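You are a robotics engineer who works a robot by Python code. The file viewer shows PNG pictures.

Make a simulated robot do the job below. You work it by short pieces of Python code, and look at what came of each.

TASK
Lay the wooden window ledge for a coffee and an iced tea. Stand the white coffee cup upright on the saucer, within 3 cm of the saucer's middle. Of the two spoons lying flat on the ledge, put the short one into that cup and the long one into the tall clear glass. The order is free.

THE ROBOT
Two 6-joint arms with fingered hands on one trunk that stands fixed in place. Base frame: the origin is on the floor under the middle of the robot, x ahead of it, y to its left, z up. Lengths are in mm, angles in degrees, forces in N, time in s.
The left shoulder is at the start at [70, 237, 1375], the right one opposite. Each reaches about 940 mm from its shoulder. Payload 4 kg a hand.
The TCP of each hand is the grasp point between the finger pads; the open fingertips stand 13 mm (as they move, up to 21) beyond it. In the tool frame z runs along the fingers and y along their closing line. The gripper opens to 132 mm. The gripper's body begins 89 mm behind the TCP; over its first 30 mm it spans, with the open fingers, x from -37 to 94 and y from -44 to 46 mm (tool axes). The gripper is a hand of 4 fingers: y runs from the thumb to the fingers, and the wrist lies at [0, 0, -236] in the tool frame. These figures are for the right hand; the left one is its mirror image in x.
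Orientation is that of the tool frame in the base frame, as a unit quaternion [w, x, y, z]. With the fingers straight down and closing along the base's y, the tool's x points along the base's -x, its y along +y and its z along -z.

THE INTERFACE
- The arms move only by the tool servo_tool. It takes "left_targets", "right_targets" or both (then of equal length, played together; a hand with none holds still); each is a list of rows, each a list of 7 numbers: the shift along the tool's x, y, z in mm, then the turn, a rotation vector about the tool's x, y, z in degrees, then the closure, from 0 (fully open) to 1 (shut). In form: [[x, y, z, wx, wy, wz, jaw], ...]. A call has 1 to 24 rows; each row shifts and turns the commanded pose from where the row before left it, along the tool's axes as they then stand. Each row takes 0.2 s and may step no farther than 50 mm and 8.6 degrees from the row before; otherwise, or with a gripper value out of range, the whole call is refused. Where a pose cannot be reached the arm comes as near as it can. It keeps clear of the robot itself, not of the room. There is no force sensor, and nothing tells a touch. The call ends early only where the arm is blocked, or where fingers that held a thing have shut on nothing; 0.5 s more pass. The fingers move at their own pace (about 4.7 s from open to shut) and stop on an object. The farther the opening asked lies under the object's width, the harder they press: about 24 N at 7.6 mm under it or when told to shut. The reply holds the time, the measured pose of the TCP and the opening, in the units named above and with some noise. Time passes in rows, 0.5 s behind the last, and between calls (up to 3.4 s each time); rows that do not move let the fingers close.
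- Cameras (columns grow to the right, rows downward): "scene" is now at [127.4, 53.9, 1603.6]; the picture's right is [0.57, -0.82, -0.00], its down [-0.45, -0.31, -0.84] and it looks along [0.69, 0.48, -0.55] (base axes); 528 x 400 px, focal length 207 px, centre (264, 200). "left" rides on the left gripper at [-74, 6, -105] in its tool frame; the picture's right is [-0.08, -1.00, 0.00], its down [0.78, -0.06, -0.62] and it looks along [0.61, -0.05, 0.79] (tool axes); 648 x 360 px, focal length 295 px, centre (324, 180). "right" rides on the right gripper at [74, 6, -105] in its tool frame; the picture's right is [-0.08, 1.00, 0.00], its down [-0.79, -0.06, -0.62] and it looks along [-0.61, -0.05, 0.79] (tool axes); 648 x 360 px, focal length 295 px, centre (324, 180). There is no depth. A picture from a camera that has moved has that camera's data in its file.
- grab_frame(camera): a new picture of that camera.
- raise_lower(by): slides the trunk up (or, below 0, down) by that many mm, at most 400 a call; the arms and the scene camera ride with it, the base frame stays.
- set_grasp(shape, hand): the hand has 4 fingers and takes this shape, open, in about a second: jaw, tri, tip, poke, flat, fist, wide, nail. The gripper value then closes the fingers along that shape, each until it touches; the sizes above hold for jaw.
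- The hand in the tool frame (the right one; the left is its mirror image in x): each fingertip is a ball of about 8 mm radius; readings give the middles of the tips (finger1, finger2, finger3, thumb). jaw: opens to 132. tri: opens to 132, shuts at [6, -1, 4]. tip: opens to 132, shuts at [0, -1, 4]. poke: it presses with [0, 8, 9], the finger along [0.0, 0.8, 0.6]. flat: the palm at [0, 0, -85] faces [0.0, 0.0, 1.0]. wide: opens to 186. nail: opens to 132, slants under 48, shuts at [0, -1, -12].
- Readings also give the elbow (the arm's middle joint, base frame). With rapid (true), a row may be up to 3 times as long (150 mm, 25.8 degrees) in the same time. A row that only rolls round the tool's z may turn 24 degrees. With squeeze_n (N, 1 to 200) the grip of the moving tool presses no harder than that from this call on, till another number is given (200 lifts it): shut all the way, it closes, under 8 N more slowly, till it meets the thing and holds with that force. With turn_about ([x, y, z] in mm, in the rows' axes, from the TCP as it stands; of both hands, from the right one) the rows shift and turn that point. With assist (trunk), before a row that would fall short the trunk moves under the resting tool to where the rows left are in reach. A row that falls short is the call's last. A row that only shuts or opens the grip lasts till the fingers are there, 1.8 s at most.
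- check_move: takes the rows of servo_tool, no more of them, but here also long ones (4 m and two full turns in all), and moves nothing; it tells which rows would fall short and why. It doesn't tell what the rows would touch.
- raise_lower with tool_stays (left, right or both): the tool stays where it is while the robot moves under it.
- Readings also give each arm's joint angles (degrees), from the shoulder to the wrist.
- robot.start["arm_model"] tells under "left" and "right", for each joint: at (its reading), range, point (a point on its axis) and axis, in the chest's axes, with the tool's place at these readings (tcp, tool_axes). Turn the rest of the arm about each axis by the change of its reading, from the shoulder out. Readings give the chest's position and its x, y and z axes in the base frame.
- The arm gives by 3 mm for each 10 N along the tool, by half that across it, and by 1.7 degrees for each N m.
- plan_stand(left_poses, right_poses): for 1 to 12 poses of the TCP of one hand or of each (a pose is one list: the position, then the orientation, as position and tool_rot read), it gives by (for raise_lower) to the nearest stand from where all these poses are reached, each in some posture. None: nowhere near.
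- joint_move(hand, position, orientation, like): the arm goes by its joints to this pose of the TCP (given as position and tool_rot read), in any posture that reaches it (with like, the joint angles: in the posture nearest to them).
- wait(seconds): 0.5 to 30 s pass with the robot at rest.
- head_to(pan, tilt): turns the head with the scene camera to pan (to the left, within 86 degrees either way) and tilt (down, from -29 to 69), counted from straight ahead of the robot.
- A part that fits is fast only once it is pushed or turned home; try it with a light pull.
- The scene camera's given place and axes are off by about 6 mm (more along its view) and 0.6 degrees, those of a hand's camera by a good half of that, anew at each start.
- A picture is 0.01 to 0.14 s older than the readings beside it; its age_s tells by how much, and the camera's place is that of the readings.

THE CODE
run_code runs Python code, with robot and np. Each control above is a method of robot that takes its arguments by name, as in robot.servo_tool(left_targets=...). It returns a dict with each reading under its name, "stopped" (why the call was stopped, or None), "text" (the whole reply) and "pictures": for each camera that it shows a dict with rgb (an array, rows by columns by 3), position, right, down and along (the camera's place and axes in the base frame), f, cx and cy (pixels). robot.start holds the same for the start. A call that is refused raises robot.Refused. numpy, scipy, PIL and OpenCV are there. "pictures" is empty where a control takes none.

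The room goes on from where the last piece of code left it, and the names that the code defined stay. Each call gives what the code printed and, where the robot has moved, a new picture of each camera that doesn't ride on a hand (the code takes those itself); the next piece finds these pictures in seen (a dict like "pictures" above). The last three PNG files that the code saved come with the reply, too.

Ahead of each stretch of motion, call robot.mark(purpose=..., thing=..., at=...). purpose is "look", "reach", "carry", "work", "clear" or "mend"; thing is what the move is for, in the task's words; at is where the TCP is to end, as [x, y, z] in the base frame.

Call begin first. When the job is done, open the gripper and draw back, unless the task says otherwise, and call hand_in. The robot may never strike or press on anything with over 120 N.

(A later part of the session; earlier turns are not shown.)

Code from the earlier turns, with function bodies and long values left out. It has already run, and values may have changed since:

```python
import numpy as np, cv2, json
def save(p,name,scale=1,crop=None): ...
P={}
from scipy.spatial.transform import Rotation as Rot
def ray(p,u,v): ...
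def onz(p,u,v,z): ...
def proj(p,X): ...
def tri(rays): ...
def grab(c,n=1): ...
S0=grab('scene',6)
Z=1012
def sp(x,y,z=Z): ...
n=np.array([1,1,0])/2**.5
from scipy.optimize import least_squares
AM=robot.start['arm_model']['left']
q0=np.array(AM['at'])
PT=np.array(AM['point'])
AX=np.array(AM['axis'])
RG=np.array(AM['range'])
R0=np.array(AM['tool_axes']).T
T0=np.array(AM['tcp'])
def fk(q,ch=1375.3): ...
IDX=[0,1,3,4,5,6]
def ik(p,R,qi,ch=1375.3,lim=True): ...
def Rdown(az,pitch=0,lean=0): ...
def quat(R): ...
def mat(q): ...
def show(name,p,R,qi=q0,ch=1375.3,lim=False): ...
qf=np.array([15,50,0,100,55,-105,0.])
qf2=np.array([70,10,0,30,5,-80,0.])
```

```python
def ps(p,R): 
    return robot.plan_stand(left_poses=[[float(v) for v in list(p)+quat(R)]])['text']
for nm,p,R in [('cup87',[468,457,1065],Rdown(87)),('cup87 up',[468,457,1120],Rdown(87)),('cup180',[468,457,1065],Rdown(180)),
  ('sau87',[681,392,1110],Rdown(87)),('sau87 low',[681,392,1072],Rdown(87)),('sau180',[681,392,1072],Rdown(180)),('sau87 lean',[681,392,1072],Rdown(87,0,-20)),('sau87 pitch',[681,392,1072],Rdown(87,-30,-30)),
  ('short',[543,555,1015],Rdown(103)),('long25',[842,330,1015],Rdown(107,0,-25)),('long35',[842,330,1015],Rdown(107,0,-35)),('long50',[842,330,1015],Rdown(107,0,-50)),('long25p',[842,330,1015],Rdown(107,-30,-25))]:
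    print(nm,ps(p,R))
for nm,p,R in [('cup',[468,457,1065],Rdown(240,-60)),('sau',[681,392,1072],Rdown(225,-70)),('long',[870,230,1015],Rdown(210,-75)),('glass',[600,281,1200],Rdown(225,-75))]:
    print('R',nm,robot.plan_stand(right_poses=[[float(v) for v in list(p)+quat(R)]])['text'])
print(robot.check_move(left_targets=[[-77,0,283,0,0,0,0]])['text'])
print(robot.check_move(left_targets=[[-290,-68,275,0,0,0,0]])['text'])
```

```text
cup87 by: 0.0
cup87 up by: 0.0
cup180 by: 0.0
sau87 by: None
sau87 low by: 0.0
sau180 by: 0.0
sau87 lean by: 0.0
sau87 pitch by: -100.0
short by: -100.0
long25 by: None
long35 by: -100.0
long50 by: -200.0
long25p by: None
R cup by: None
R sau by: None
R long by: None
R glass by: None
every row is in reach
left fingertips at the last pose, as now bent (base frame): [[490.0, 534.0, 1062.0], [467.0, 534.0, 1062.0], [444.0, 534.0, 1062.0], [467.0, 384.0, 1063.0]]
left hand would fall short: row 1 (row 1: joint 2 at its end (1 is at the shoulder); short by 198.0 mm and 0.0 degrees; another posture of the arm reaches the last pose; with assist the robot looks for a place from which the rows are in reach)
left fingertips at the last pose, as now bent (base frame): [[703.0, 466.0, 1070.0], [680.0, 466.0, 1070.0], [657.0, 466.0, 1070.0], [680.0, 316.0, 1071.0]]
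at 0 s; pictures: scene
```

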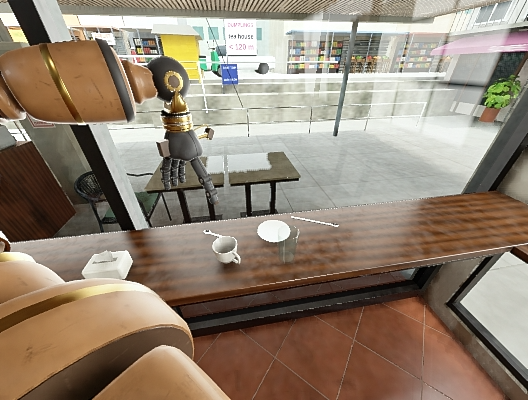

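```python
qpre=show('pre',[475,435,1165],Rdown(87,0,-10),qf,1455)
HP=np.array([[x,y,z] for x in(-40,40) for y in(-85,82) for z in (13,)]+[[-94,0,-105]])
def jpath(qa,qb,ch,pr=True):
    a=fk(qa,ch)[0];b=fk(qb,ch)[0];dev=[];nn=[];L=0;pp=a
    for s in np.linspace(0,1,9):
        p,R,pts=fk(qa+(qb-qa)*s,ch)
        t=np.clip((p-a)@(b-a)/((b-a)@(b-a)),0,1);dev.append(np.linalg.norm(p-a-t*(b-a)))
        W=HP@R.T+p;nn.append((W@n).max());L+=np.linalg.norm(p-pp);pp=p
        if pr: print(p,'z',R[:,2],'x',R[:,0],'nmax',round(nn[-1]),'zmin',round(W[:,2].min()),'wrist',pts[5])
    print('dev',max(dev),'len',L)
qm=np.array([-8,80,0,126,15,-18,-20.])
jpath(q0,qm,1455);jpath(qm,qpre,1455)
qm=np.array([-15,90,0,124,15,-18,-20.])
jpath(q0,qm,1455);jpath(qm,qpre,1455)
```

```text
pre [   9.39   59.92    0.    116.89   62.94 -102.37   20.8 ] 0.0 elbow [ 129.83  546.74 1283.16] wrist [ 434.03  437.18 1397.81] n 478 616
[ 389.7  459.5 1429.4] z [ 0.  0. -1.] x [-1.  0. -0.] nmax 687 zmin 1416 wrist [ 389.6  459.5 1665.8]
[ 425.19  389.32 1402.32] z [ 0.1  -0.3  -0.95] x [-0.99 -0.11 -0.08] nmax 664 zmin 1361 wrist [ 400.36  461.34 1626.11]
[ 456.    325.99 1398.53] z [ 0.2  -0.57 -0.8 ] x [-0.96 -0.27 -0.05] nmax 662 zmin 1337 wrist [ 407.73  460.76 1586.65]
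[ 486.2   280.23 1410.9 ] z [ 0.31 -0.75 -0.58] x [-0.89 -0.44  0.09] nmax 663 zmin 1333 wrist [ 411.77  457.92 1547.9 ]
[ 518.09  258.05 1428.14] z [ 0.45 -0.82 -0.35] x [-0.77 -0.55  0.32] nmax 665 zmin 1339 wrist [ 412.61  453.01 1510.29]
[ 551.    259.69 1437.77] z [ 0.59 -0.79 -0.15] x [-0.59 -0.56  0.59] nmax 664 zmin 1347 wrist [ 410.42  446.22 1474.22]
[ 581.17  280.02 1429.36] z [ 0.74 -0.67 -0.05] x [-0.35 -0.44  0.83] nmax 702 zmin 1350 wrist [ 405.43  437.77 1440.03]
[ 602.57  310.1  1397.23] z [ 0.87 -0.5  -0.05] x [-0.08 -0.22  0.97] nmax 737 zmin 1311 wrist [ 397.89  427.88 1408.04]
[ 608.52  339.58 1341.93] z [ 0.93 -0.33 -0.15] x [0.18 0.05 0.98] nmax 758 zmin 1266 wrist [ 388.09  416.78 1378.5 ]
dev 133.60425521400722 len 435.96490620014964
[ 608.52  339.58 1341.93] z [ 0.93 -0.33 -0.15] x [0.18 0.05 0.98] nmax 758 zmin 1266 wrist [ 388.09  416.78 1378.5 ]
[ 619.46  380.81 1325.45] z [ 0.96 -0.17 -0.24] x [0.27 0.25 0.93] nmax 793 zmin 1261 wrist [ 393.26  420.97 1381.19]
[ 620.14  415.54 1301.96] z [ 0.94 -0.04 -0.35] x [0.33 0.45 0.83] nmax 809 zmin 1227 wrist [ 398.54  424.75 1383.75]
[ 611.52  441.35 1273.84] z [ 0.88  0.06 -0.48] x [0.34 0.63 0.7 ] nmax 807 zmin 1194 wrist [ 403.95  428.1  1386.19]
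[ 594.81  456.97 1244.04] z [ 0.78  0.11 -0.61] x [0.32 0.77 0.55] nmax 788 zmin 1166 wrist [ 409.53  430.98 1388.54]
[ 571.36  462.41 1215.66] z [ 0.66  0.12 -0.74] x [0.27 0.88 0.39] nmax 785 zmin 1144 wrist [ 415.31  433.36 1390.84]
[ 542.6   458.93 1191.61] z [ 0.51  0.1  -0.85] x [0.2  0.95 0.23] nmax 778 zmin 1131 wrist [ 421.3   435.21 1393.12]
[ 509.98  448.79 1174.22] z [ 0.35  0.05 -0.94] x [0.13 0.99 0.1 ] nmax 758 zmin 1129 wrist [ 427.54  436.49 1395.43]
[ 475.  435. 1165.] z [ 0.17 -0.01 -0.98] x [ 0.05  1.   -0.  ] nmax 729 zmin 1137 wrist [ 434.03  437.18 1397.81]
dev 87.93473627756221 len 316.28002456032607
[ 389.7  459.5 1429.4] z [ 0.  0. -1.] x [-1.  0. -0.] nmax 687 zmin 1416 wrist [ 389.6  459.5 1665.8]
[ 424.83  393.05 1401.01] z [ 0.09 -0.28 -0.95] x [-0.99 -0.11 -0.06] nmax 666 zmin 1362 wrist [ 402.47  460.22 1626.56]
[ 456.23  333.44 1392.2 ] z [ 0.19 -0.53 -0.82] x [-0.96 -0.29 -0.03] nmax 667 zmin 1334 wrist [ 411.44  459.49 1587.11]
[ 487.91  290.25 1396.73] z [ 0.3  -0.71 -0.64] x [-0.88 -0.46  0.1 ] nmax 670 zmin 1322 wrist [ 416.59  457.41 1547.91]
[ 521.63  269.16 1404.69] z [ 0.44 -0.78 -0.44] x [-0.74 -0.59  0.31] nmax 673 zmin 1318 wrist [ 418.01  454.07 1509.37]
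[ 555.83  271.13 1405.11] z [ 0.59 -0.75 -0.28] x [-0.53 -0.63  0.57] nmax 674 zmin 1315 wrist [ 415.87  449.54 1471.91]
[ 585.67  292.49 1388.84] z [ 0.74 -0.64 -0.2 ] x [-0.27 -0.55  0.79] nmax 714 zmin 1307 wrist [ 410.37  443.95 1435.88]
[ 604.07  326.02 1351.08] z [ 0.86 -0.47 -0.21] x [ 0.03 -0.37  0.93] nmax 750 zmin 1286 wrist [ 401.76  437.39 1401.61]
[ 603.59  362.75 1292.74] z [ 0.9  -0.28 -0.32] x [ 0.3  -0.12  0.95] nmax 770 zmin 1238 wrist [ 390.31  429.97 1369.41]
dev 142.65197505419206 len 439.7069233648466
[ 603.59  362.75 1292.74] z [ 0.9  -0.28 -0.32] x [ 0.3  -0.12  0.95] nmax 770 zmin 1238 wrist [ 390.31  429.97 1369.41]
[ 612.74  406.52 1287.56] z [ 0.92 -0.12 -0.36] x [0.38 0.11 0.92] nmax 805 zmin 1234 wrist [ 394.21  434.22 1373.35]
[ 611.12  443.18 1273.9 ] z [ 0.9   0.02 -0.44] x [0.4  0.34 0.85] nmax 821 zmin 1209 wrist [ 398.44  437.62 1376.97]
[ 600.57  469.42 1253.76] z [ 0.84  0.12 -0.54] x [0.39 0.55 0.74] nmax 818 zmin 1182 wrist [ 403.07  440.11 1380.34]
[ 583.06  483.4  1230.09] z [ 0.74  0.18 -0.65] x [0.34 0.73 0.59] nmax 798 zmin 1157 wrist [ 408.18  441.64 1383.58]
[ 560.39  484.91 1206.34] z [ 0.62  0.18 -0.76] x [0.28 0.86 0.43] nmax 794 zmin 1138 wrist [ 413.81  442.15 1386.81]
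[ 534.06  475.35 1185.88] z [ 0.48  0.14 -0.86] x [0.2  0.94 0.27] nmax 784 zmin 1128 wrist [ 420.    441.6  1390.17]
[ 505.26  457.48 1171.5 ] z [ 0.33  0.07 -0.94] x [0.12 0.99 0.12] nmax 761 zmin 1127 wrist [ 426.74  439.96 1393.79]
[ 475.  435. 1165.] z [ 0.17 -0.01 -0.98] x [ 0.05  1.   -0.  ] nmax 729 zmin 1137 wrist [ 434.03  437.18 1397.81]
dev 95.17934220541164 len 294.1175632543466
at 0 s; pictures: none, as the robot has not moved
```

```python
ST={}
def upd(r,pr=True):
    ST.update({k:v for k,v in r.items() if k not in('pictures','text')})
    if pr:
        print('stopped',r['stopped'])
        for k in ['clock','left_position','left_tool_rot','left_gripper_width','left_fingertips','left_joint angles','left_elbow','chest position']: print(' ',k,r.get(k))
    return r
fl=lambda v:[float(x) for x in v]
robot.mark(purpose='reach',thing='white coffee cup',at=[468,457,1065])
upd(robot.raise_lower(by=80))
S1=grab('scene',3)
ch=ST['chest position'][2]
qm=np.array([-8,80,0,126,15,-18,-20.])
p,R,_=fk(qm,ch)
upd(robot.joint_move(hand='left',position=fl(p),orientation=fl(quat(R)),like=fl(qm)))
if np.abs(np.array(ST['left_joint angles'])-qm).max()<25:
    upd(robot.joint_move(hand='left',position=[475,435,1170],orientation=fl(quat(Rdown(87,0,-10))),like=fl(qpre)))
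L1=grab('left',3);save(L1,'l.png',2)
```

```text
stopped None
  clock 1.5
  left_position [390.3, 460.8, 1428.7]
  left_tool_rot [0.0, 0.0, 1.0, 0.0]
  left_gripper_width 131.6
  left_fingertips [[-23.2, 74.1, 5.2], [0.2, 74.4, 5.0], [23.1, 73.8, 5.2], [0.0, -75.8, 3.0]]
  left_joint angles [13.2, 120.5, 0.0, 112.1, -57.1, 91.5, -71.1]
  left_elbow [58.3, 547.0, 1639.4]
  chest position [0.8, 0.6, 1455.5]
stopped None
  clock 5.5
  left_position [609.2, 339.4, 1342.3]
  left_tool_rot [0.145, 0.754, -0.087, 0.635]
  left_gripper_width 131.7
  left_fingertips [[-23.2, 74.1, 5.2], [0.2, 74.4, 5.0], [23.1, 73.8, 5.2], [0.0, -75.8, 3.0]]
  left_joint angles [-8.6, 81.0, 0.0, 126.0, 12.0, -17.6, -16.5]
  left_elbow [92.5, 590.8, 1394.8]
  chest position [0.6, 0.2, 1455.0]
stopped None
  clock 8.7
  left_position [475.6, 435.3, 1170.2]
  left_tool_rot [0.065, 0.723, 0.685, 0.061]
  left_gripper_width 131.7
  left_fingertips [[-23.2, 74.1, 5.2], [0.2, 74.4, 5.0], [23.1, 73.8, 5.2], [0.0, -75.8, 3.0]]
  left_joint angles [9.5, 60.8, 0.0, 117.2, 63.8, -102.1, 21.2]
  left_elbow [128.3, 548.3, 1286.8]
  chest position [0.6, 0.4, 1455.0]
at 9 s; pictures: scene, l.png
```

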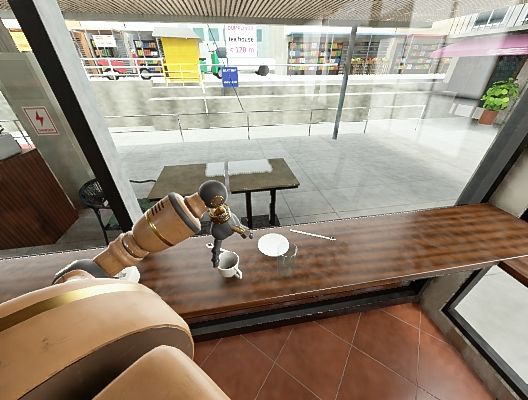

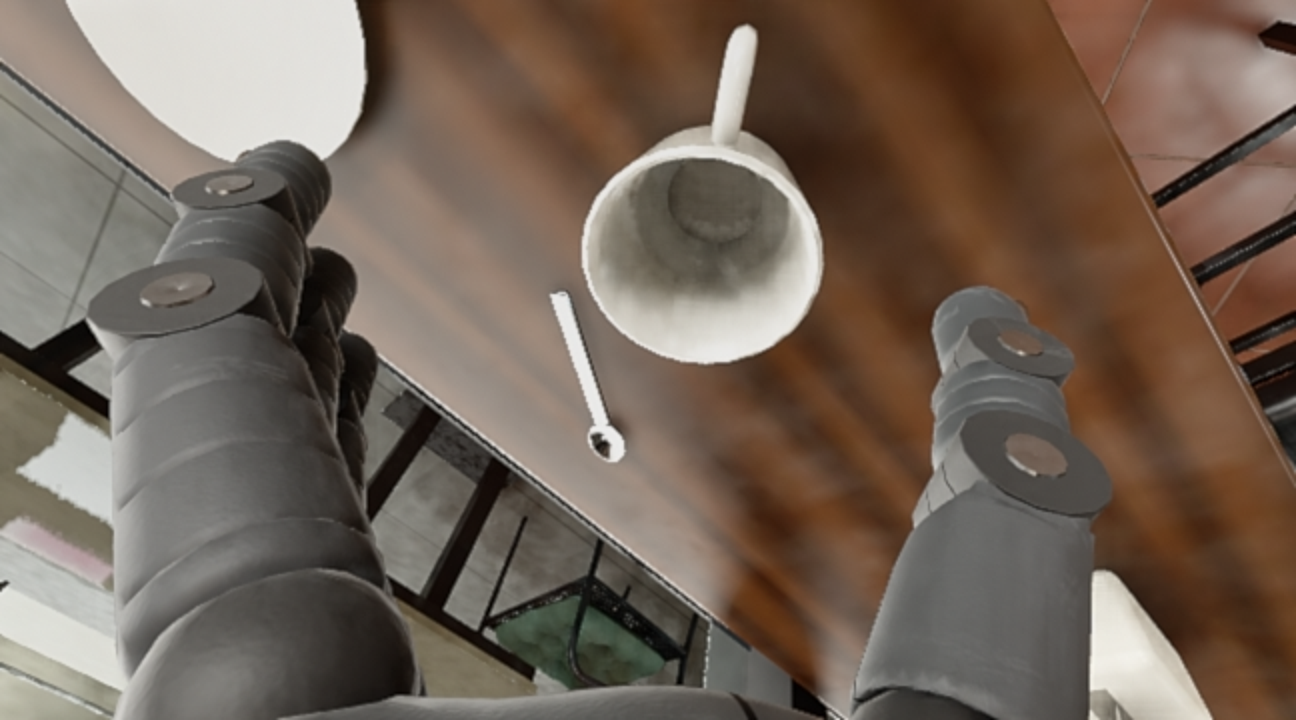

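```python
from scipy.ndimage import map_coordinates
def circ(c,r,N=72):
    a=np.linspace(0,2*np.pi,N,endpoint=False);return np.c_[c[0]+r*np.cos(a),c[1]+r*np.sin(a),np.full(N,c[2])]
def fitc(obs,x0):
    def f(x):
        out=[]
        for p,uv,w in obs:
            for u,v in uv:
                X=onz(p,u,v,x[2]);out.append(w*(np.hypot(*(X[:2]-x[:2]))-x[3]))
        return np.array(out)
    s=least_squares(f,x0);return s.x,np.abs(s.fun).mean()
cupL=np.array([(582,255),(590,212),(620,172),(690,143),(760,160),(805,203),(823,260),(808,312),(770,348),(710,364),(650,350),(602,312)])/2
cupS=np.array([(270,420),(290,355),(360,290),(480,255),(600,268),(668,320),(676,380),(640,470),(540,530),(400,545),(310,500)])/16+[195,220]
print('cup',fitc([(L1,cupL,1),(S0,cupS,.5)],[468,457,1085,42]))
sauL=np.array([(66,2),(95,48),(150,108),(230,157),(330,157),(358,120),(368,70),(358,2)])/2
sauS=np.array([(98,325),(140,235),(230,178),(330,165),(440,180),(530,240),(570,322),(530,415),(430,468),(335,482),(220,455),(130,395)])/14+[250,208]
print('saucer',fitc([(L1,sauL,1),(S0,sauS,.5)],[681,392,1027,69]))
print('bowl',tri([ray(L1,606/2,443/2),ray(S0,195+197/16,220+190/16)]))
for z in [1005,1012,1020]:
    print(z,'front',[round(onz(L1,u/2,v/2,z)@n) for u,v in [(1046,2),(1290,470)]],'back',[round(onz(L1,u/2,v/2,z)@n) for u,v in [(2,62),(400,372),(700,608)]],'S',round(sp(400,585,z)@n),round(sp(0,212,z)@n))
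    print(' short',onz(L1,559/2,292/2,z+3),onz(L1,612/2,462/2,z+3))
print('handle',onz(L1,745/2,25/2,1060),onz(L1,725/2,140/2,1075))
for z in [1012,1018,1024]: print('inner bottom',onz(L1,714/2,198/2,z),onz(L1,668/2,198/2,z))
save(L1,'l.png',6,(260,0,430,240))
print({k:v for k,v in L1.items() if k!='rgb'})
```

```text
cup (array([ 471.36,  464.24, 1081.09,   43.95]), np.float64(0.7854407088806588))
saucer (array([ 693.22,  398.27, 1018.89,   71.11]), np.float64(0.5115820990189146))
bowl (array([ 520.75,  617.06, 1026.44]), [np.float64(2.687371530914661), np.float64(2.6873715309145005)])
1005 front [526, 526] back [899, 898, 900] S 533 891
 short [ 550.58  528.8  1008.  ] [ 522.55  657.68 1008.  ]
1012 front [528, 528] back [891, 890, 891] S 529 882
 short [ 548.14  524.36 1015.  ] [ 520.85  649.84 1015.  ]
1020 front [529, 529] back [881, 880, 882] S 523 872
 short [ 545.35  519.28 1023.  ] [ 518.9   640.88 1023.  ]
handle [ 464.57  389.58 1060.  ] [ 466.47  420.68 1075.  ]
inner bottom [ 471.45  466.08 1012.  ] [ 492.68  468.15 1012.  ]
inner bottom [ 471.14  463.66 1018.  ] [ 491.89  465.68 1018.  ]
inner bottom [ 470.83  461.23 1024.  ] [ 491.09  463.2  1024.  ]
{'position': array([ 458. ,  360.4, 1273.5]), 'right': array([-0.98, -0.03, -0.18]), 'down': array([-0.13,  0.79,  0.6 ]), 'along': array([ 0.12,  0.61, -0.78]), 'f': 295.4, 'cx': 324.0, 'cy': 180.0, 'age_s': 0.053}
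at 9 s; pictures: l.png
```

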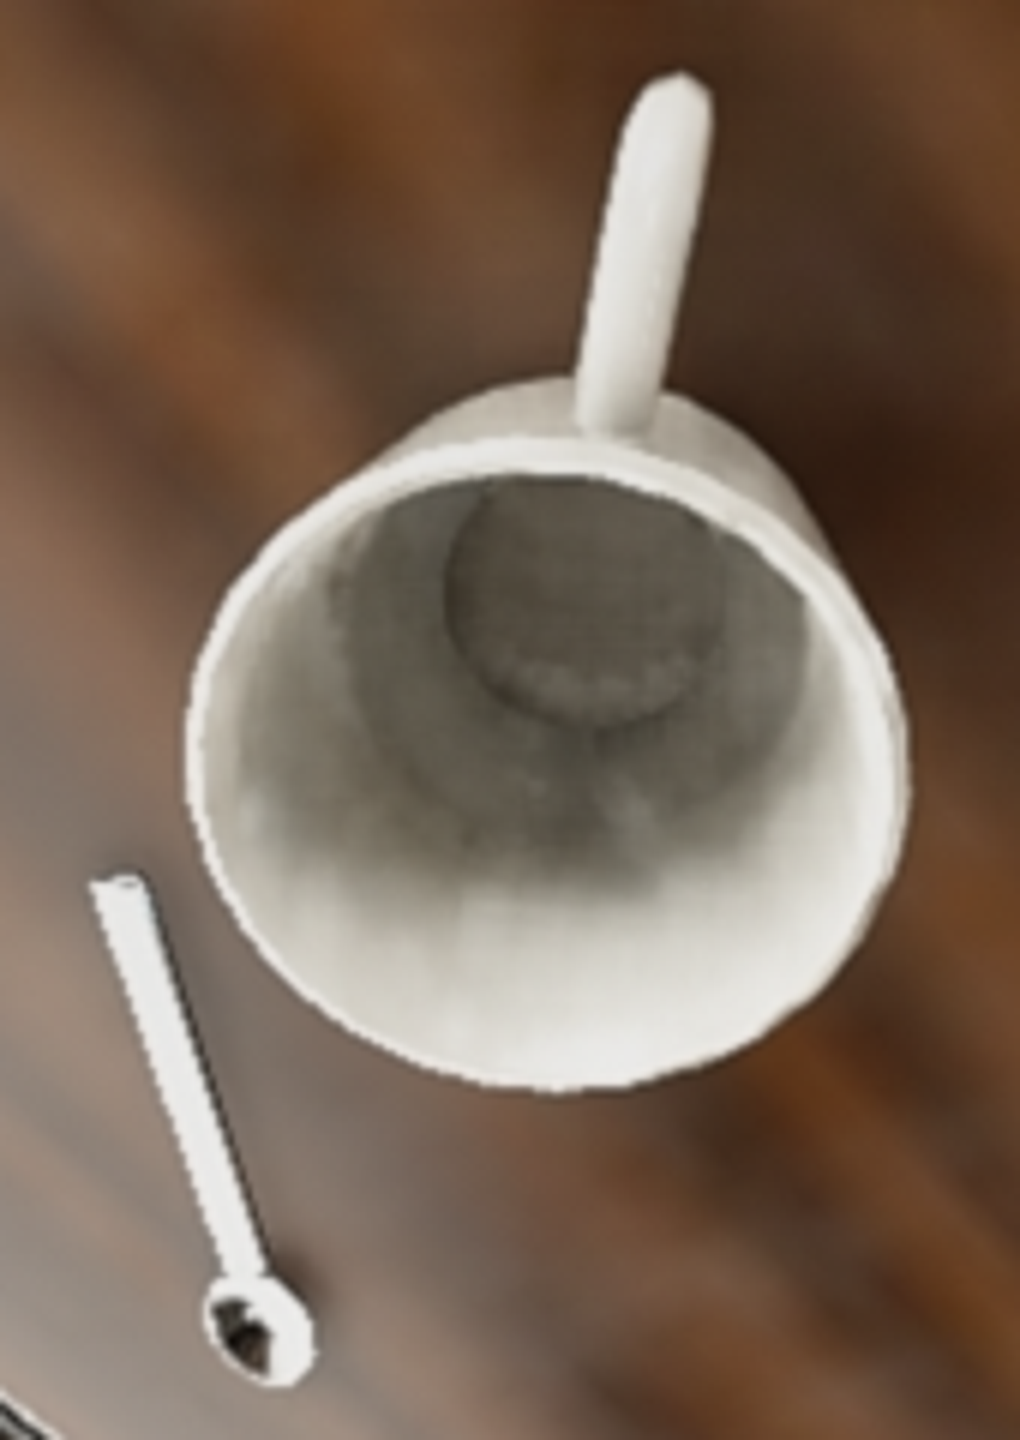

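```python
from scipy.spatial.transform import Slerp
from scipy.interpolate import PchipInterpolator
CMD={'p':np.array([475,435,1170.]),'R':Rdown(87,0,-10),'j':0.}
def mkrows(poses):
    p,R=CMD['p'],CMD['R'];rows=[]
    for pp,RR,j in poses:
        rows.append(fl(np.r_[R.T@(pp-p),Rot.from_matrix(R.T@RR).as_rotvec(degrees=True),np.clip(j,0,1)]));p,R=pp,RR
    return rows
def path(wps,v=30,w=6.5,ease=True):
    """smooth path through waypoints (p,R,jaw) from the commanded pose"""
    W=[(CMD['p'],CMD['R'],CMD['j'])]+[(np.array(p,float),R,j) for p,R,j in wps]
    t=[0]
    for a,b in zip(W,W[1:]):
        t.append(t[-1]+max(np.linalg.norm(b[0]-a[0])/v,np.degrees(Rot.from_matrix(a[1].T@b[1]).magnitude())/w,1e-3))
    t=np.array(t);fp=PchipInterpolator(t,np.array([x[0] for x in W]));fr=Slerp(t,Rot.from_matrix([x[1] for x in W]))
    N=int(np.ceil(t[-1]+(1 if ease else 0)));wt=np.ones(N)
    if ease and N>2: wt[0]=wt[-1]=.5
    s=np.minimum(np.cumsum(wt)/wt.sum()*t[-1],t[-1])
    return [(fp(x),fr(x).as_matrix(),float(np.interp(x,t,[y[2] for y in W]))) for x in s]
def sim(poses,ch=None,every=1,q=None):
    q=np.array(ST['left_joint angles']) if q is None else q;ch=ch or ST['chest position'][2]
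    for i,(p,R,j) in enumerate(poses):
        q,e=ik(p,R,q,ch,False);pts=fk(q,ch)[2]
        bad=((q<RG[:,0]-1e-6)|(q>RG[:,1]+1e-6)).any() or e>.5
        if bad or i%every==0 or i==len(poses)-1: print(i,p,np.round(q),'e%.1f'%e,'el',np.round(pts[3]),'wr',np.round(pts[5]),'BAD' if bad else '')
    return q
def go(poses,pr=True,**kw):
    for i in range(0,len(poses),24):
        c=poses[i:i+24];r=robot.servo_tool(left_targets=mkrows(c),**kw)
        CMD['p'],CMD['R'],CMD['j']=c[-1]
        if r['stopped']: upd(r);print(r['text']);return r
    upd(r,pr)
    print(' err',np.array(r['left_position'])-CMD['p'],Rot.from_matrix(CMD['R'].T@mat(r['left_tool_rot'])).as_rotvec(degrees=True))
    return r
Rc=Rdown(85)
ps_=path([([471,462,1108],Rdown(85,0,-2),0.05),([471,464,1060],Rc,0.12)],v=22)
sim(ps_);print(robot.check_move(left_targets=mkrows(ps_))['text'])
go(ps_)
L2=grab('left',3);save(L2,'l.png',2)
S2=grab('scene',3);save(S2,'s.png',8,(190,200,310,300))
```

```text
0 [ 474.12  440.71 1161.57] [  10.   60.    0.  116.   63. -103.   19.] e0.0 el [ 131.  546. 1282.] wr [ 438.  443. 1395.] 
1 [ 472.54  450.83 1144.27] [   9.   58.    0.  113.   61. -104.   16.] e0.0 el [ 132.  540. 1272.] wr [ 446.  453. 1379.] 
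2 [ 471.43  458.29 1126.46] [  10.   55.    0.  110.   59. -106.   13.] e0.0 el [ 135.  530. 1258.] wr [ 454.  460. 1362.] 
3 [ 471.    461.99 1108.19] [  10.   52.    0.  107.   55. -108.    9.] e0.0 el [ 140.  518. 1242.] wr [ 463.  463. 1344.] 
4 [ 471.    463.2  1089.37] [  10.   49.    0.  105.   52. -108.    7.] e0.0 el [ 140.  509. 1231.] wr [ 466.  464. 1326.] 
5 [ 471.    463.9  1069.92] [   9.   47.    0.  103.   50. -108.    5.] e0.0 el [ 139.  500. 1220.] wr [ 469.  464. 1306.] 
6 [ 471.  464. 1060.] [   9.   46.    0.  102.   48. -107.    4.] e0.0 el [ 139.  494. 1214.] wr [ 471.  464. 1296.] 
every row is in reach
left fingertips at the last pose, as now bent (base frame): [[543.0, 435.0, 1055.0], [545.0, 458.0, 1055.0], [547.0, 480.0, 1055.0], [395.0, 471.0, 1056.0]]
stopped None
  clock 10.6
  left_position [472.8, 462.9, 1059.8]
  left_tool_rot [0.0, 0.737, 0.676, -0.002]
  left_gripper_width 119.9
  left_fingertips [[-23.6, 63.9, 6.9], [-0.2, 64.2, 7.3], [23.3, 63.8, 7.0], [0.2, -63.3, 6.2]]
  left_joint angles [9.1, 45.8, 0.0, 102.3, 48.0, -107.7, 4.2]
  left_elbow [141.6, 494.0, 1213.6]
  chest position [1.1, 0.3, 1455.0]
 err [ 1.8 -1.1 -0.2] [ 0.15 -0.17 -0.06]
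at 12 s; pictures: scene, l.png, s.png
```

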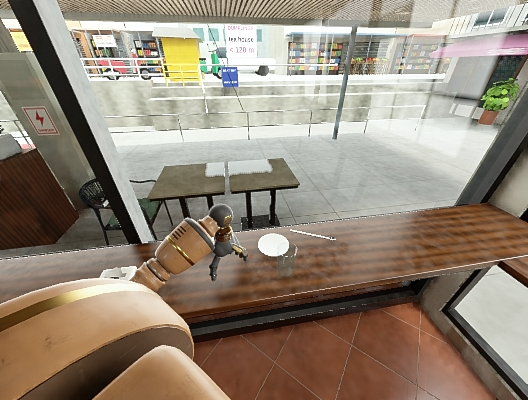

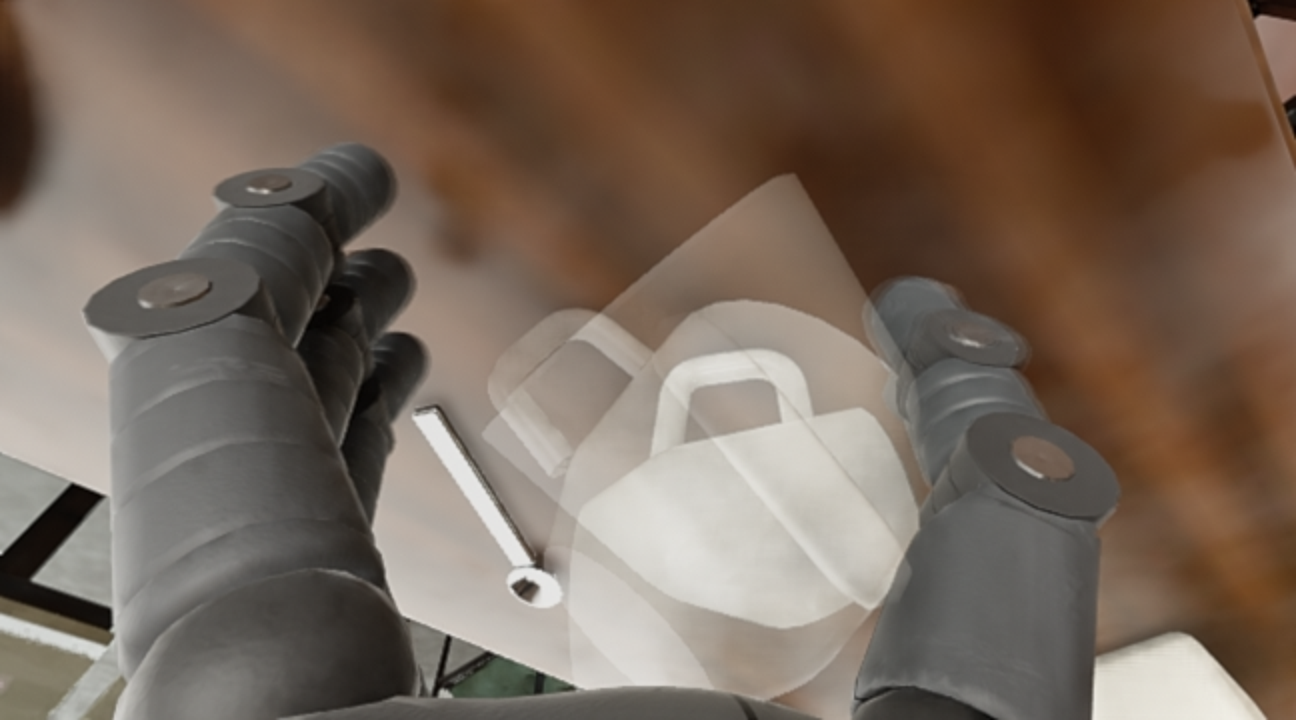

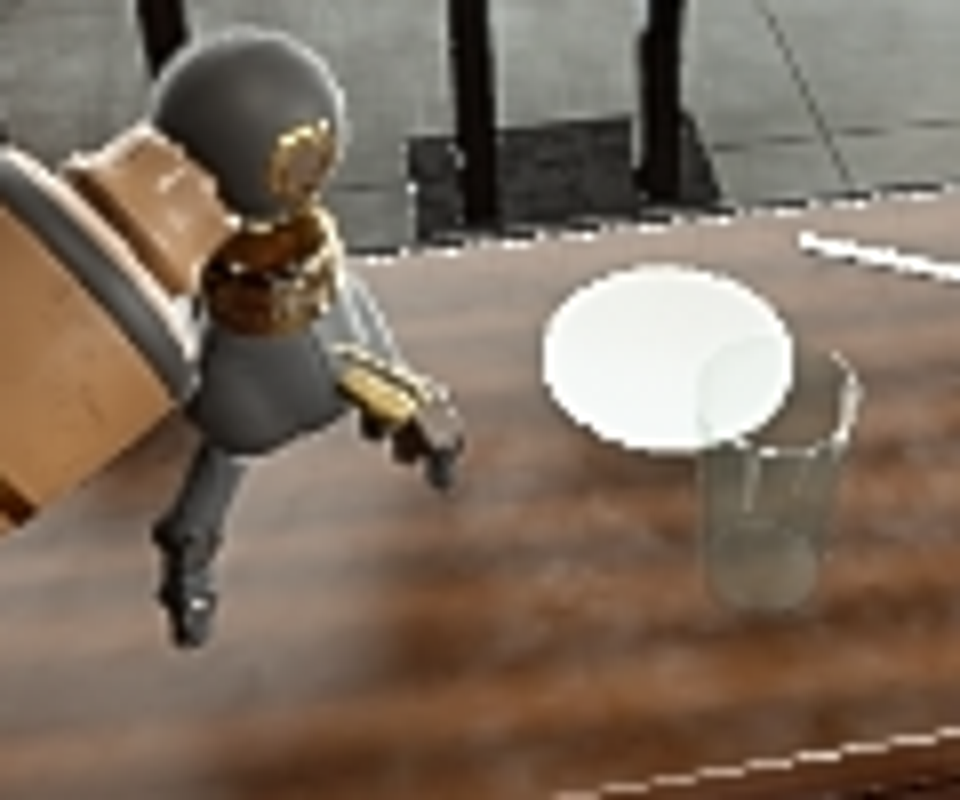

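```python
L3=grab('left',1);save(L3,'l.png',2)
S3=grab('scene',1);save(S3,'s.png',6,(130,190,310,310))
print({k:v for k,v in L3.items() if k!='rgb'})
print(ST)
```

```text
{'position': array([ 470.1,  387.8, 1164. ]), 'right': array([-1.  ,  0.01,  0.  ]), 'down': array([0.01, 0.79, 0.62]), 'along': array([ 0.01,  0.62, -0.79]), 'f': 295.4, 'cx': 324.0, 'cy': 180.0, 'age_s': 0.028}
{'stopped': None, 'clock': 10.6, 'left_position': [472.8, 462.9, 1059.8], 'left_tool_rot': [0.0, 0.737, 0.676, -0.002], 'left_gripper_width': 119.9, 'left_shape': 'jaw', 'left_fingertips': [[-23.6, 63.9, 6.9], [-0.2, 64.2, 7.3], [23.3, 63.8, 7.0], [0.2, -63.3, 6.2]], 'left_joint angles': [9.1, 45.8, 0.0, 102.3, 48.0, -107.7, 4.2], 'left_elbow': [141.6, 494.0, 1213.6], 'right_position': [436.6, -368.8, 1376.9], 'right_tool_rot': [0.0, 0.0, 1.0, 0.0], 'right_gripper_width': 131.9, 'right_shape': 'jaw', 'right_fingertips': [[23.3, 74.6, 4.7], [0.2, 73.5, 5.1], [-22.9, 74.2, 5.9], [-0.1, -73.8, 4.0]], 'right_joint angles': [-5.0, 144.8, 0.0, 117.0, -40.0, 63.5, 107.0], 'right_elbow': [127.1, -444.2, 1740.7], 'trunk travel left (down, up)': [-938.0, 2.0], 'chest position': [1.1, 0.3, 1455.0], 'chest axes': [[1.0, 0.0002, -0.0005], [-0.0002, 1.0, 0.0], [0.0005, 0.0, 1.0]], 'head pan, tilt': [35.0, 33.2], "left joints allow a turn about the tool's z of": [170.0, -160.0]}
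at 13 s; pictures: l.png, s.png
```

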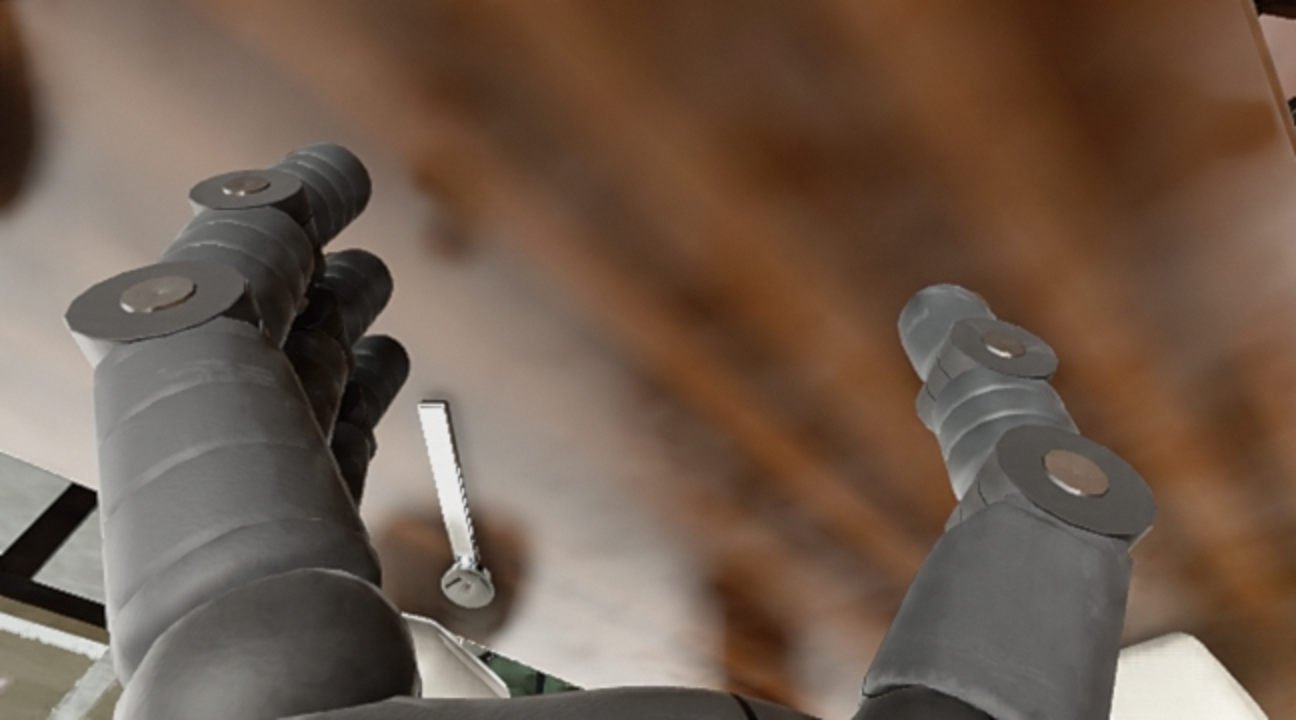

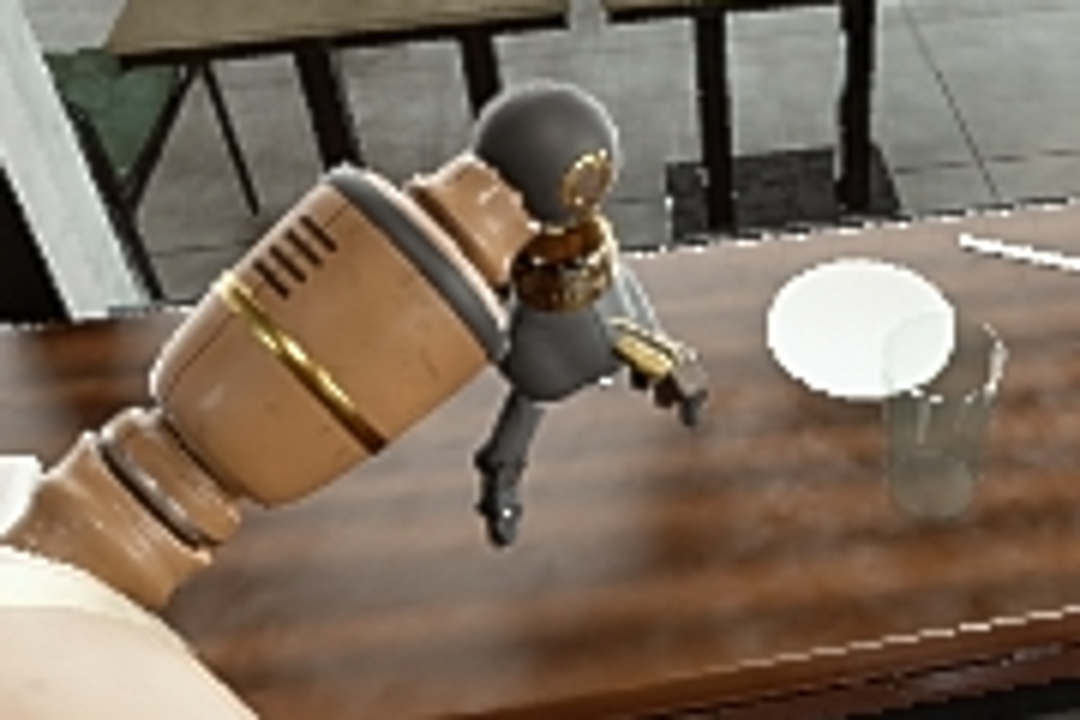

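```python
print('handle end',tri([ray(L1,559/2,293/2),ray(L2,426/2,410/2)]))
print('bowl',tri([ray(L1,606/2,443/2),ray(L2,534/2,587/2)]))
for z in [1000,1012,1024]:
    print(z,'back L1',[round(onz(L1,u/2,v/2,z)@n) for u,v in [(2,62),(400,372),(700,608)]],'L3',[round(onz(L3,u/2,v/2,z)@n) for u,v in [(2,452),(575,688)]],'front',[round(onz(L3,u/2,v/2,z)@n) for u,v in [(1245,2),(1294,150)]])
print('spoon now',onz(L3,432/2,402/2,1015),onz(L3,472/2,608/2,1015))
print('cup bits',onz(L3,420/2,615/2,1030),onz(L3,505/2,690/2,1050))
S4=grab('scene',4);save(S4,'s.png',12,(190,200,270,280))
L4=grab('left',4);save(L4,'l.png',8,(180,240,310,360))
save(L2,'l2.png',4,(220,60,500,360))
```

```text
handle end (array([ 547.96,  525.23, 1014.86]), [np.float64(0.3189182482671035), np.float64(0.3189182482667386)])
bowl (array([ 523.19,  628.  , 1019.75]), [np.float64(0.14488904184835621), np.float64(0.14488904184841664)])
1000 back L1 [905, 904, 906] L3 [913, 916] front [521, 521]
1012 back L1 [891, 890, 891] L3 [891, 894] front [527, 527]
1024 back L1 [876, 876, 877] L3 [868, 871] front [533, 534]
spoon now [ 544.65  521.97 1015.  ] [ 556.78  654.27 1015.  ]
cup bits [ 571.81  632.94 1030.  ] [ 535.18  659.47 1050.  ]
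at 13 s; pictures: s.png, l.png, l2.png
```

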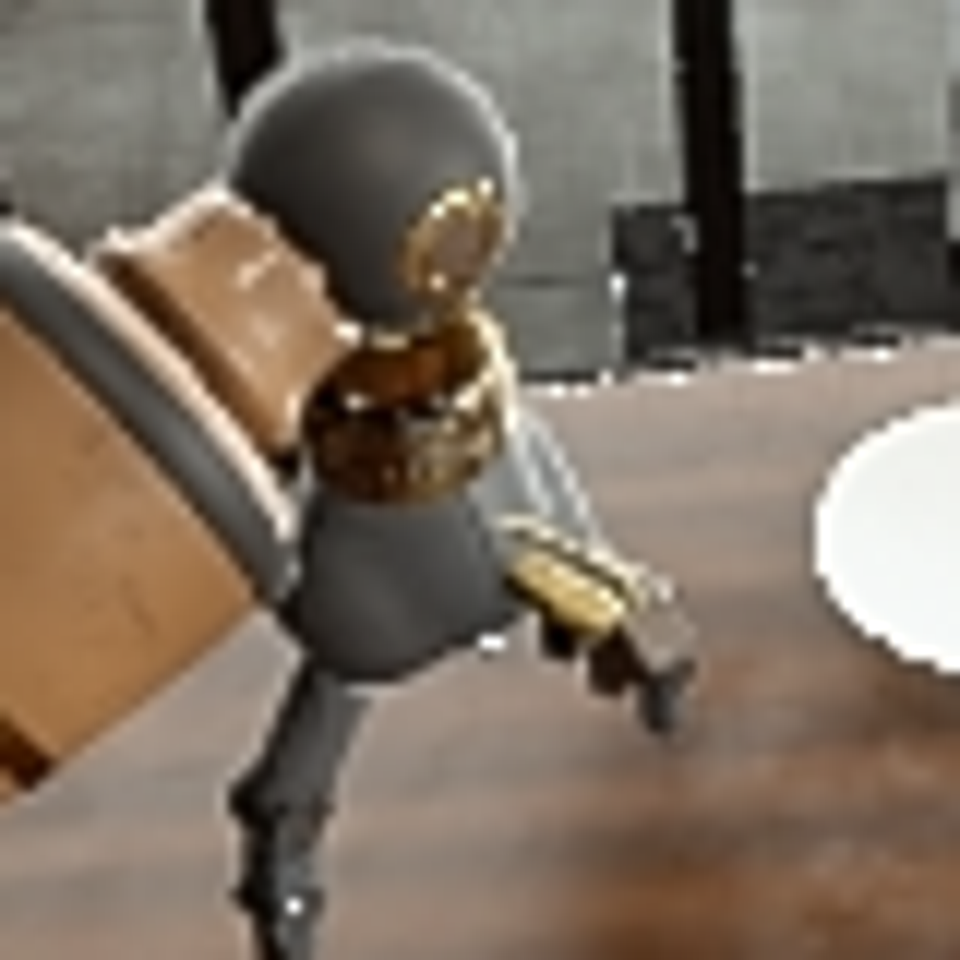

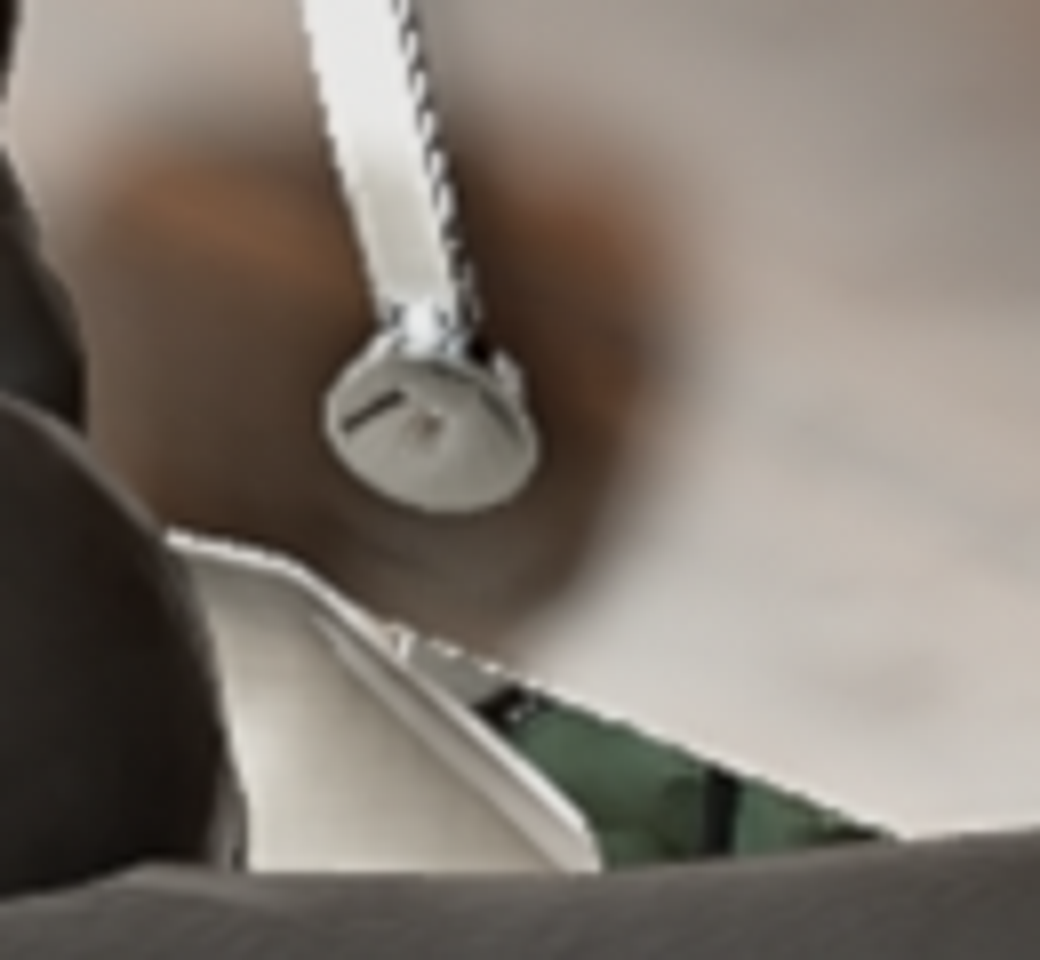

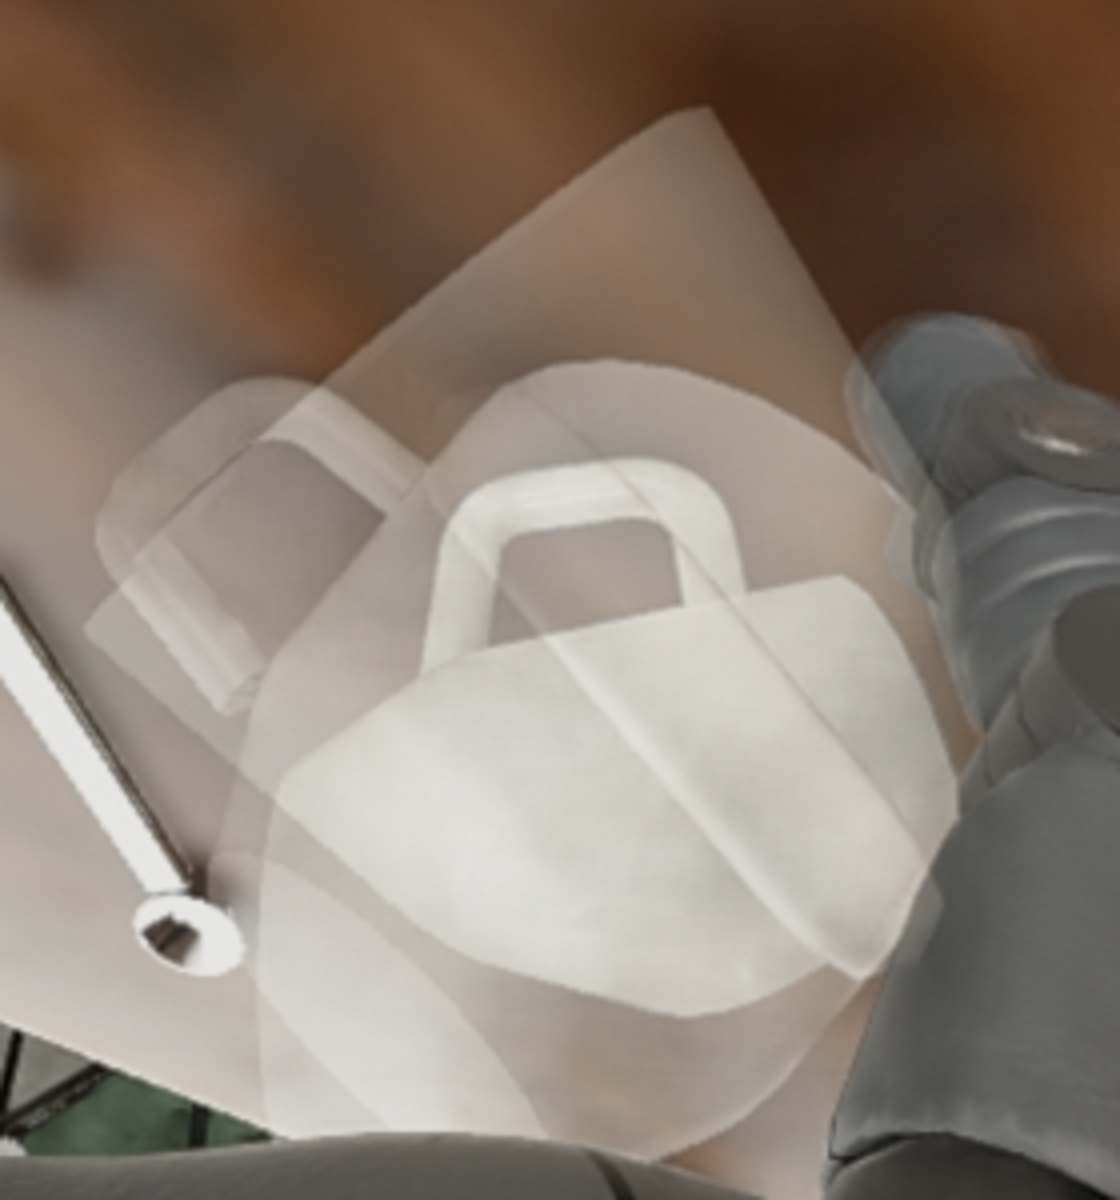

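```python
robot.mark(purpose='mend',thing='white coffee cup',at=[500,560,1170])
ps_=path([([478,490,1110],Rdown(82,5,-3),0.12),([500,560,1170],Rdown(72,18,-5),0.12)],v=25)
sim(ps_);t=robot.check_move(left_targets=mkrows(ps_))['text'];print(t)
if t.startswith('every'):
    r=go(ps_)
    print(r['text'])
    L5=grab('left',1);save(L5,'l.png',2)
    S5=grab('scene',1);save(S5,'s.png',6,(130,190,310,310))
```

```text
0 [ 471.99  468.05 1070.41] [   9.   47.    0.  103.   49. -108.    4.] e0.0 el [ 139.  500. 1220.] wr [ 469.  464. 1307.] 
1 [ 474.49  477.48 1090.21] [  10.   50.    0.  105.   50. -107.    4.] e0.0 el [ 139.  511. 1233.] wr [ 466.  467. 1326.] 
2 [ 477.59  488.54 1108.  ] [  10.   53.    0.  106.   51. -107.    4.] e0.0 el [ 138.  522. 1247.] wr [ 463.  471. 1343.] 
3 [ 481.29  501.26 1123.88] [  11.   55.    0.  107.   50. -107.    2.] e0.0 el [ 138.  529. 1257.] wr [ 462.  473. 1358.] 
4 [ 485.76  515.83 1138.78] [  11.   57.    0.  107.   50. -106.   -0.] e0.0 el [ 138.  536. 1268.] wr [ 460.  477. 1371.] 
5 [ 490.96  532.2  1152.44] [  12.   59.    0.  107.   49. -105.   -3.] e0.0 el [ 137.  543. 1279.] wr [ 459.  483. 1382.] 
6 [ 496.83  550.31 1164.59] [  12.   61.    0.  106.   48. -103.   -6.] e0.0 el [ 136.  549. 1290.] wr [ 459.  492. 1390.] 
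7 [ 500.  560. 1170.] [  12.   62.    0.  106.   48. -102.   -7.] e0.0 el [ 135.  552. 1296.] wr [ 459.  497. 1394.] 
every row is in reach
left fingertips at the last pose, as now bent (base frame): [[557.0, 520.0, 1163.0], [563.0, 541.0, 1170.0], [569.0, 562.0, 1178.0], [437.0, 581.0, 1161.0]]
stopped None
  clock 14.5
  left_position [500.5, 561.1, 1169.6]
  left_tool_rot [-0.056, 0.796, 0.584, 0.15]
  left_gripper_width 114.9
  left_fingertips [[-23.2, 66.2, 5.7], [-0.7, 66.4, 6.0], [22.7, 66.0, 5.6], [-0.3, -67.8, 3.4]]
  left_joint angles [11.6, 62.2, 0.0, 105.8, 48.3, -101.9, -7.4]
  left_elbow [133.4, 553.9, 1296.8]
  chest position [0.6, 0.6, 1455.0]
 err [ 0.5  1.1 -0.4] [-0.01 -0.25  0.25]
clock: 14.5
left_position: [500.5, 561.1, 1169.6]
left_tool_rot: [-0.056, 0.796, 0.584, 0.15]
left_gripper_width: 114.9
left_shape: jaw
left_fingertips: [[-23.2, 66.2, 5.7], [-0.7, 66.4, 6.0], [22.7, 66.0, 5.6], [-0.3, -67.8, 3.4]]
left_joint angles: [11.6, 62.2, 0.0, 105.8, 48.3, -101.9, -7.4]
left_elbow: [133.4, 553.9, 1296.8]
right_position: [436.1, -368.5, 1377.2]
right_tool_rot: [0.0, 0.0, 1.0, 0.0]
right_gripper_width: 131.9
right_shape: jaw
right_fingertips: [[23.3, 74.6, 4.7], [0.2, 73.5, 5.1], [-22.9, 74.2, 5.9], [-0.1, -73.8, 4.0]]
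right_joint angles: [-5.0, 144.8, 0.0, 117.0, -39.9, 63.5, 107.0]
right_elbow: [125.9, -445.5, 1747.4]
left joints allow a turn about the tool's z of: [160.0, -180.0]
trunk travel left (down, up): [-938.0, 2.0]
chest position: [0.6, 0.6, 1455.0]
chest axes: [[1.0, 0.0001, -0.0001], [-0.0001, 1.0, -0.0001], [0.0001, 0.0001, 1.0]]
head pan, tilt: [35.0, 33.2]
at 15 s; pictures: scene, l.png, s.png
```

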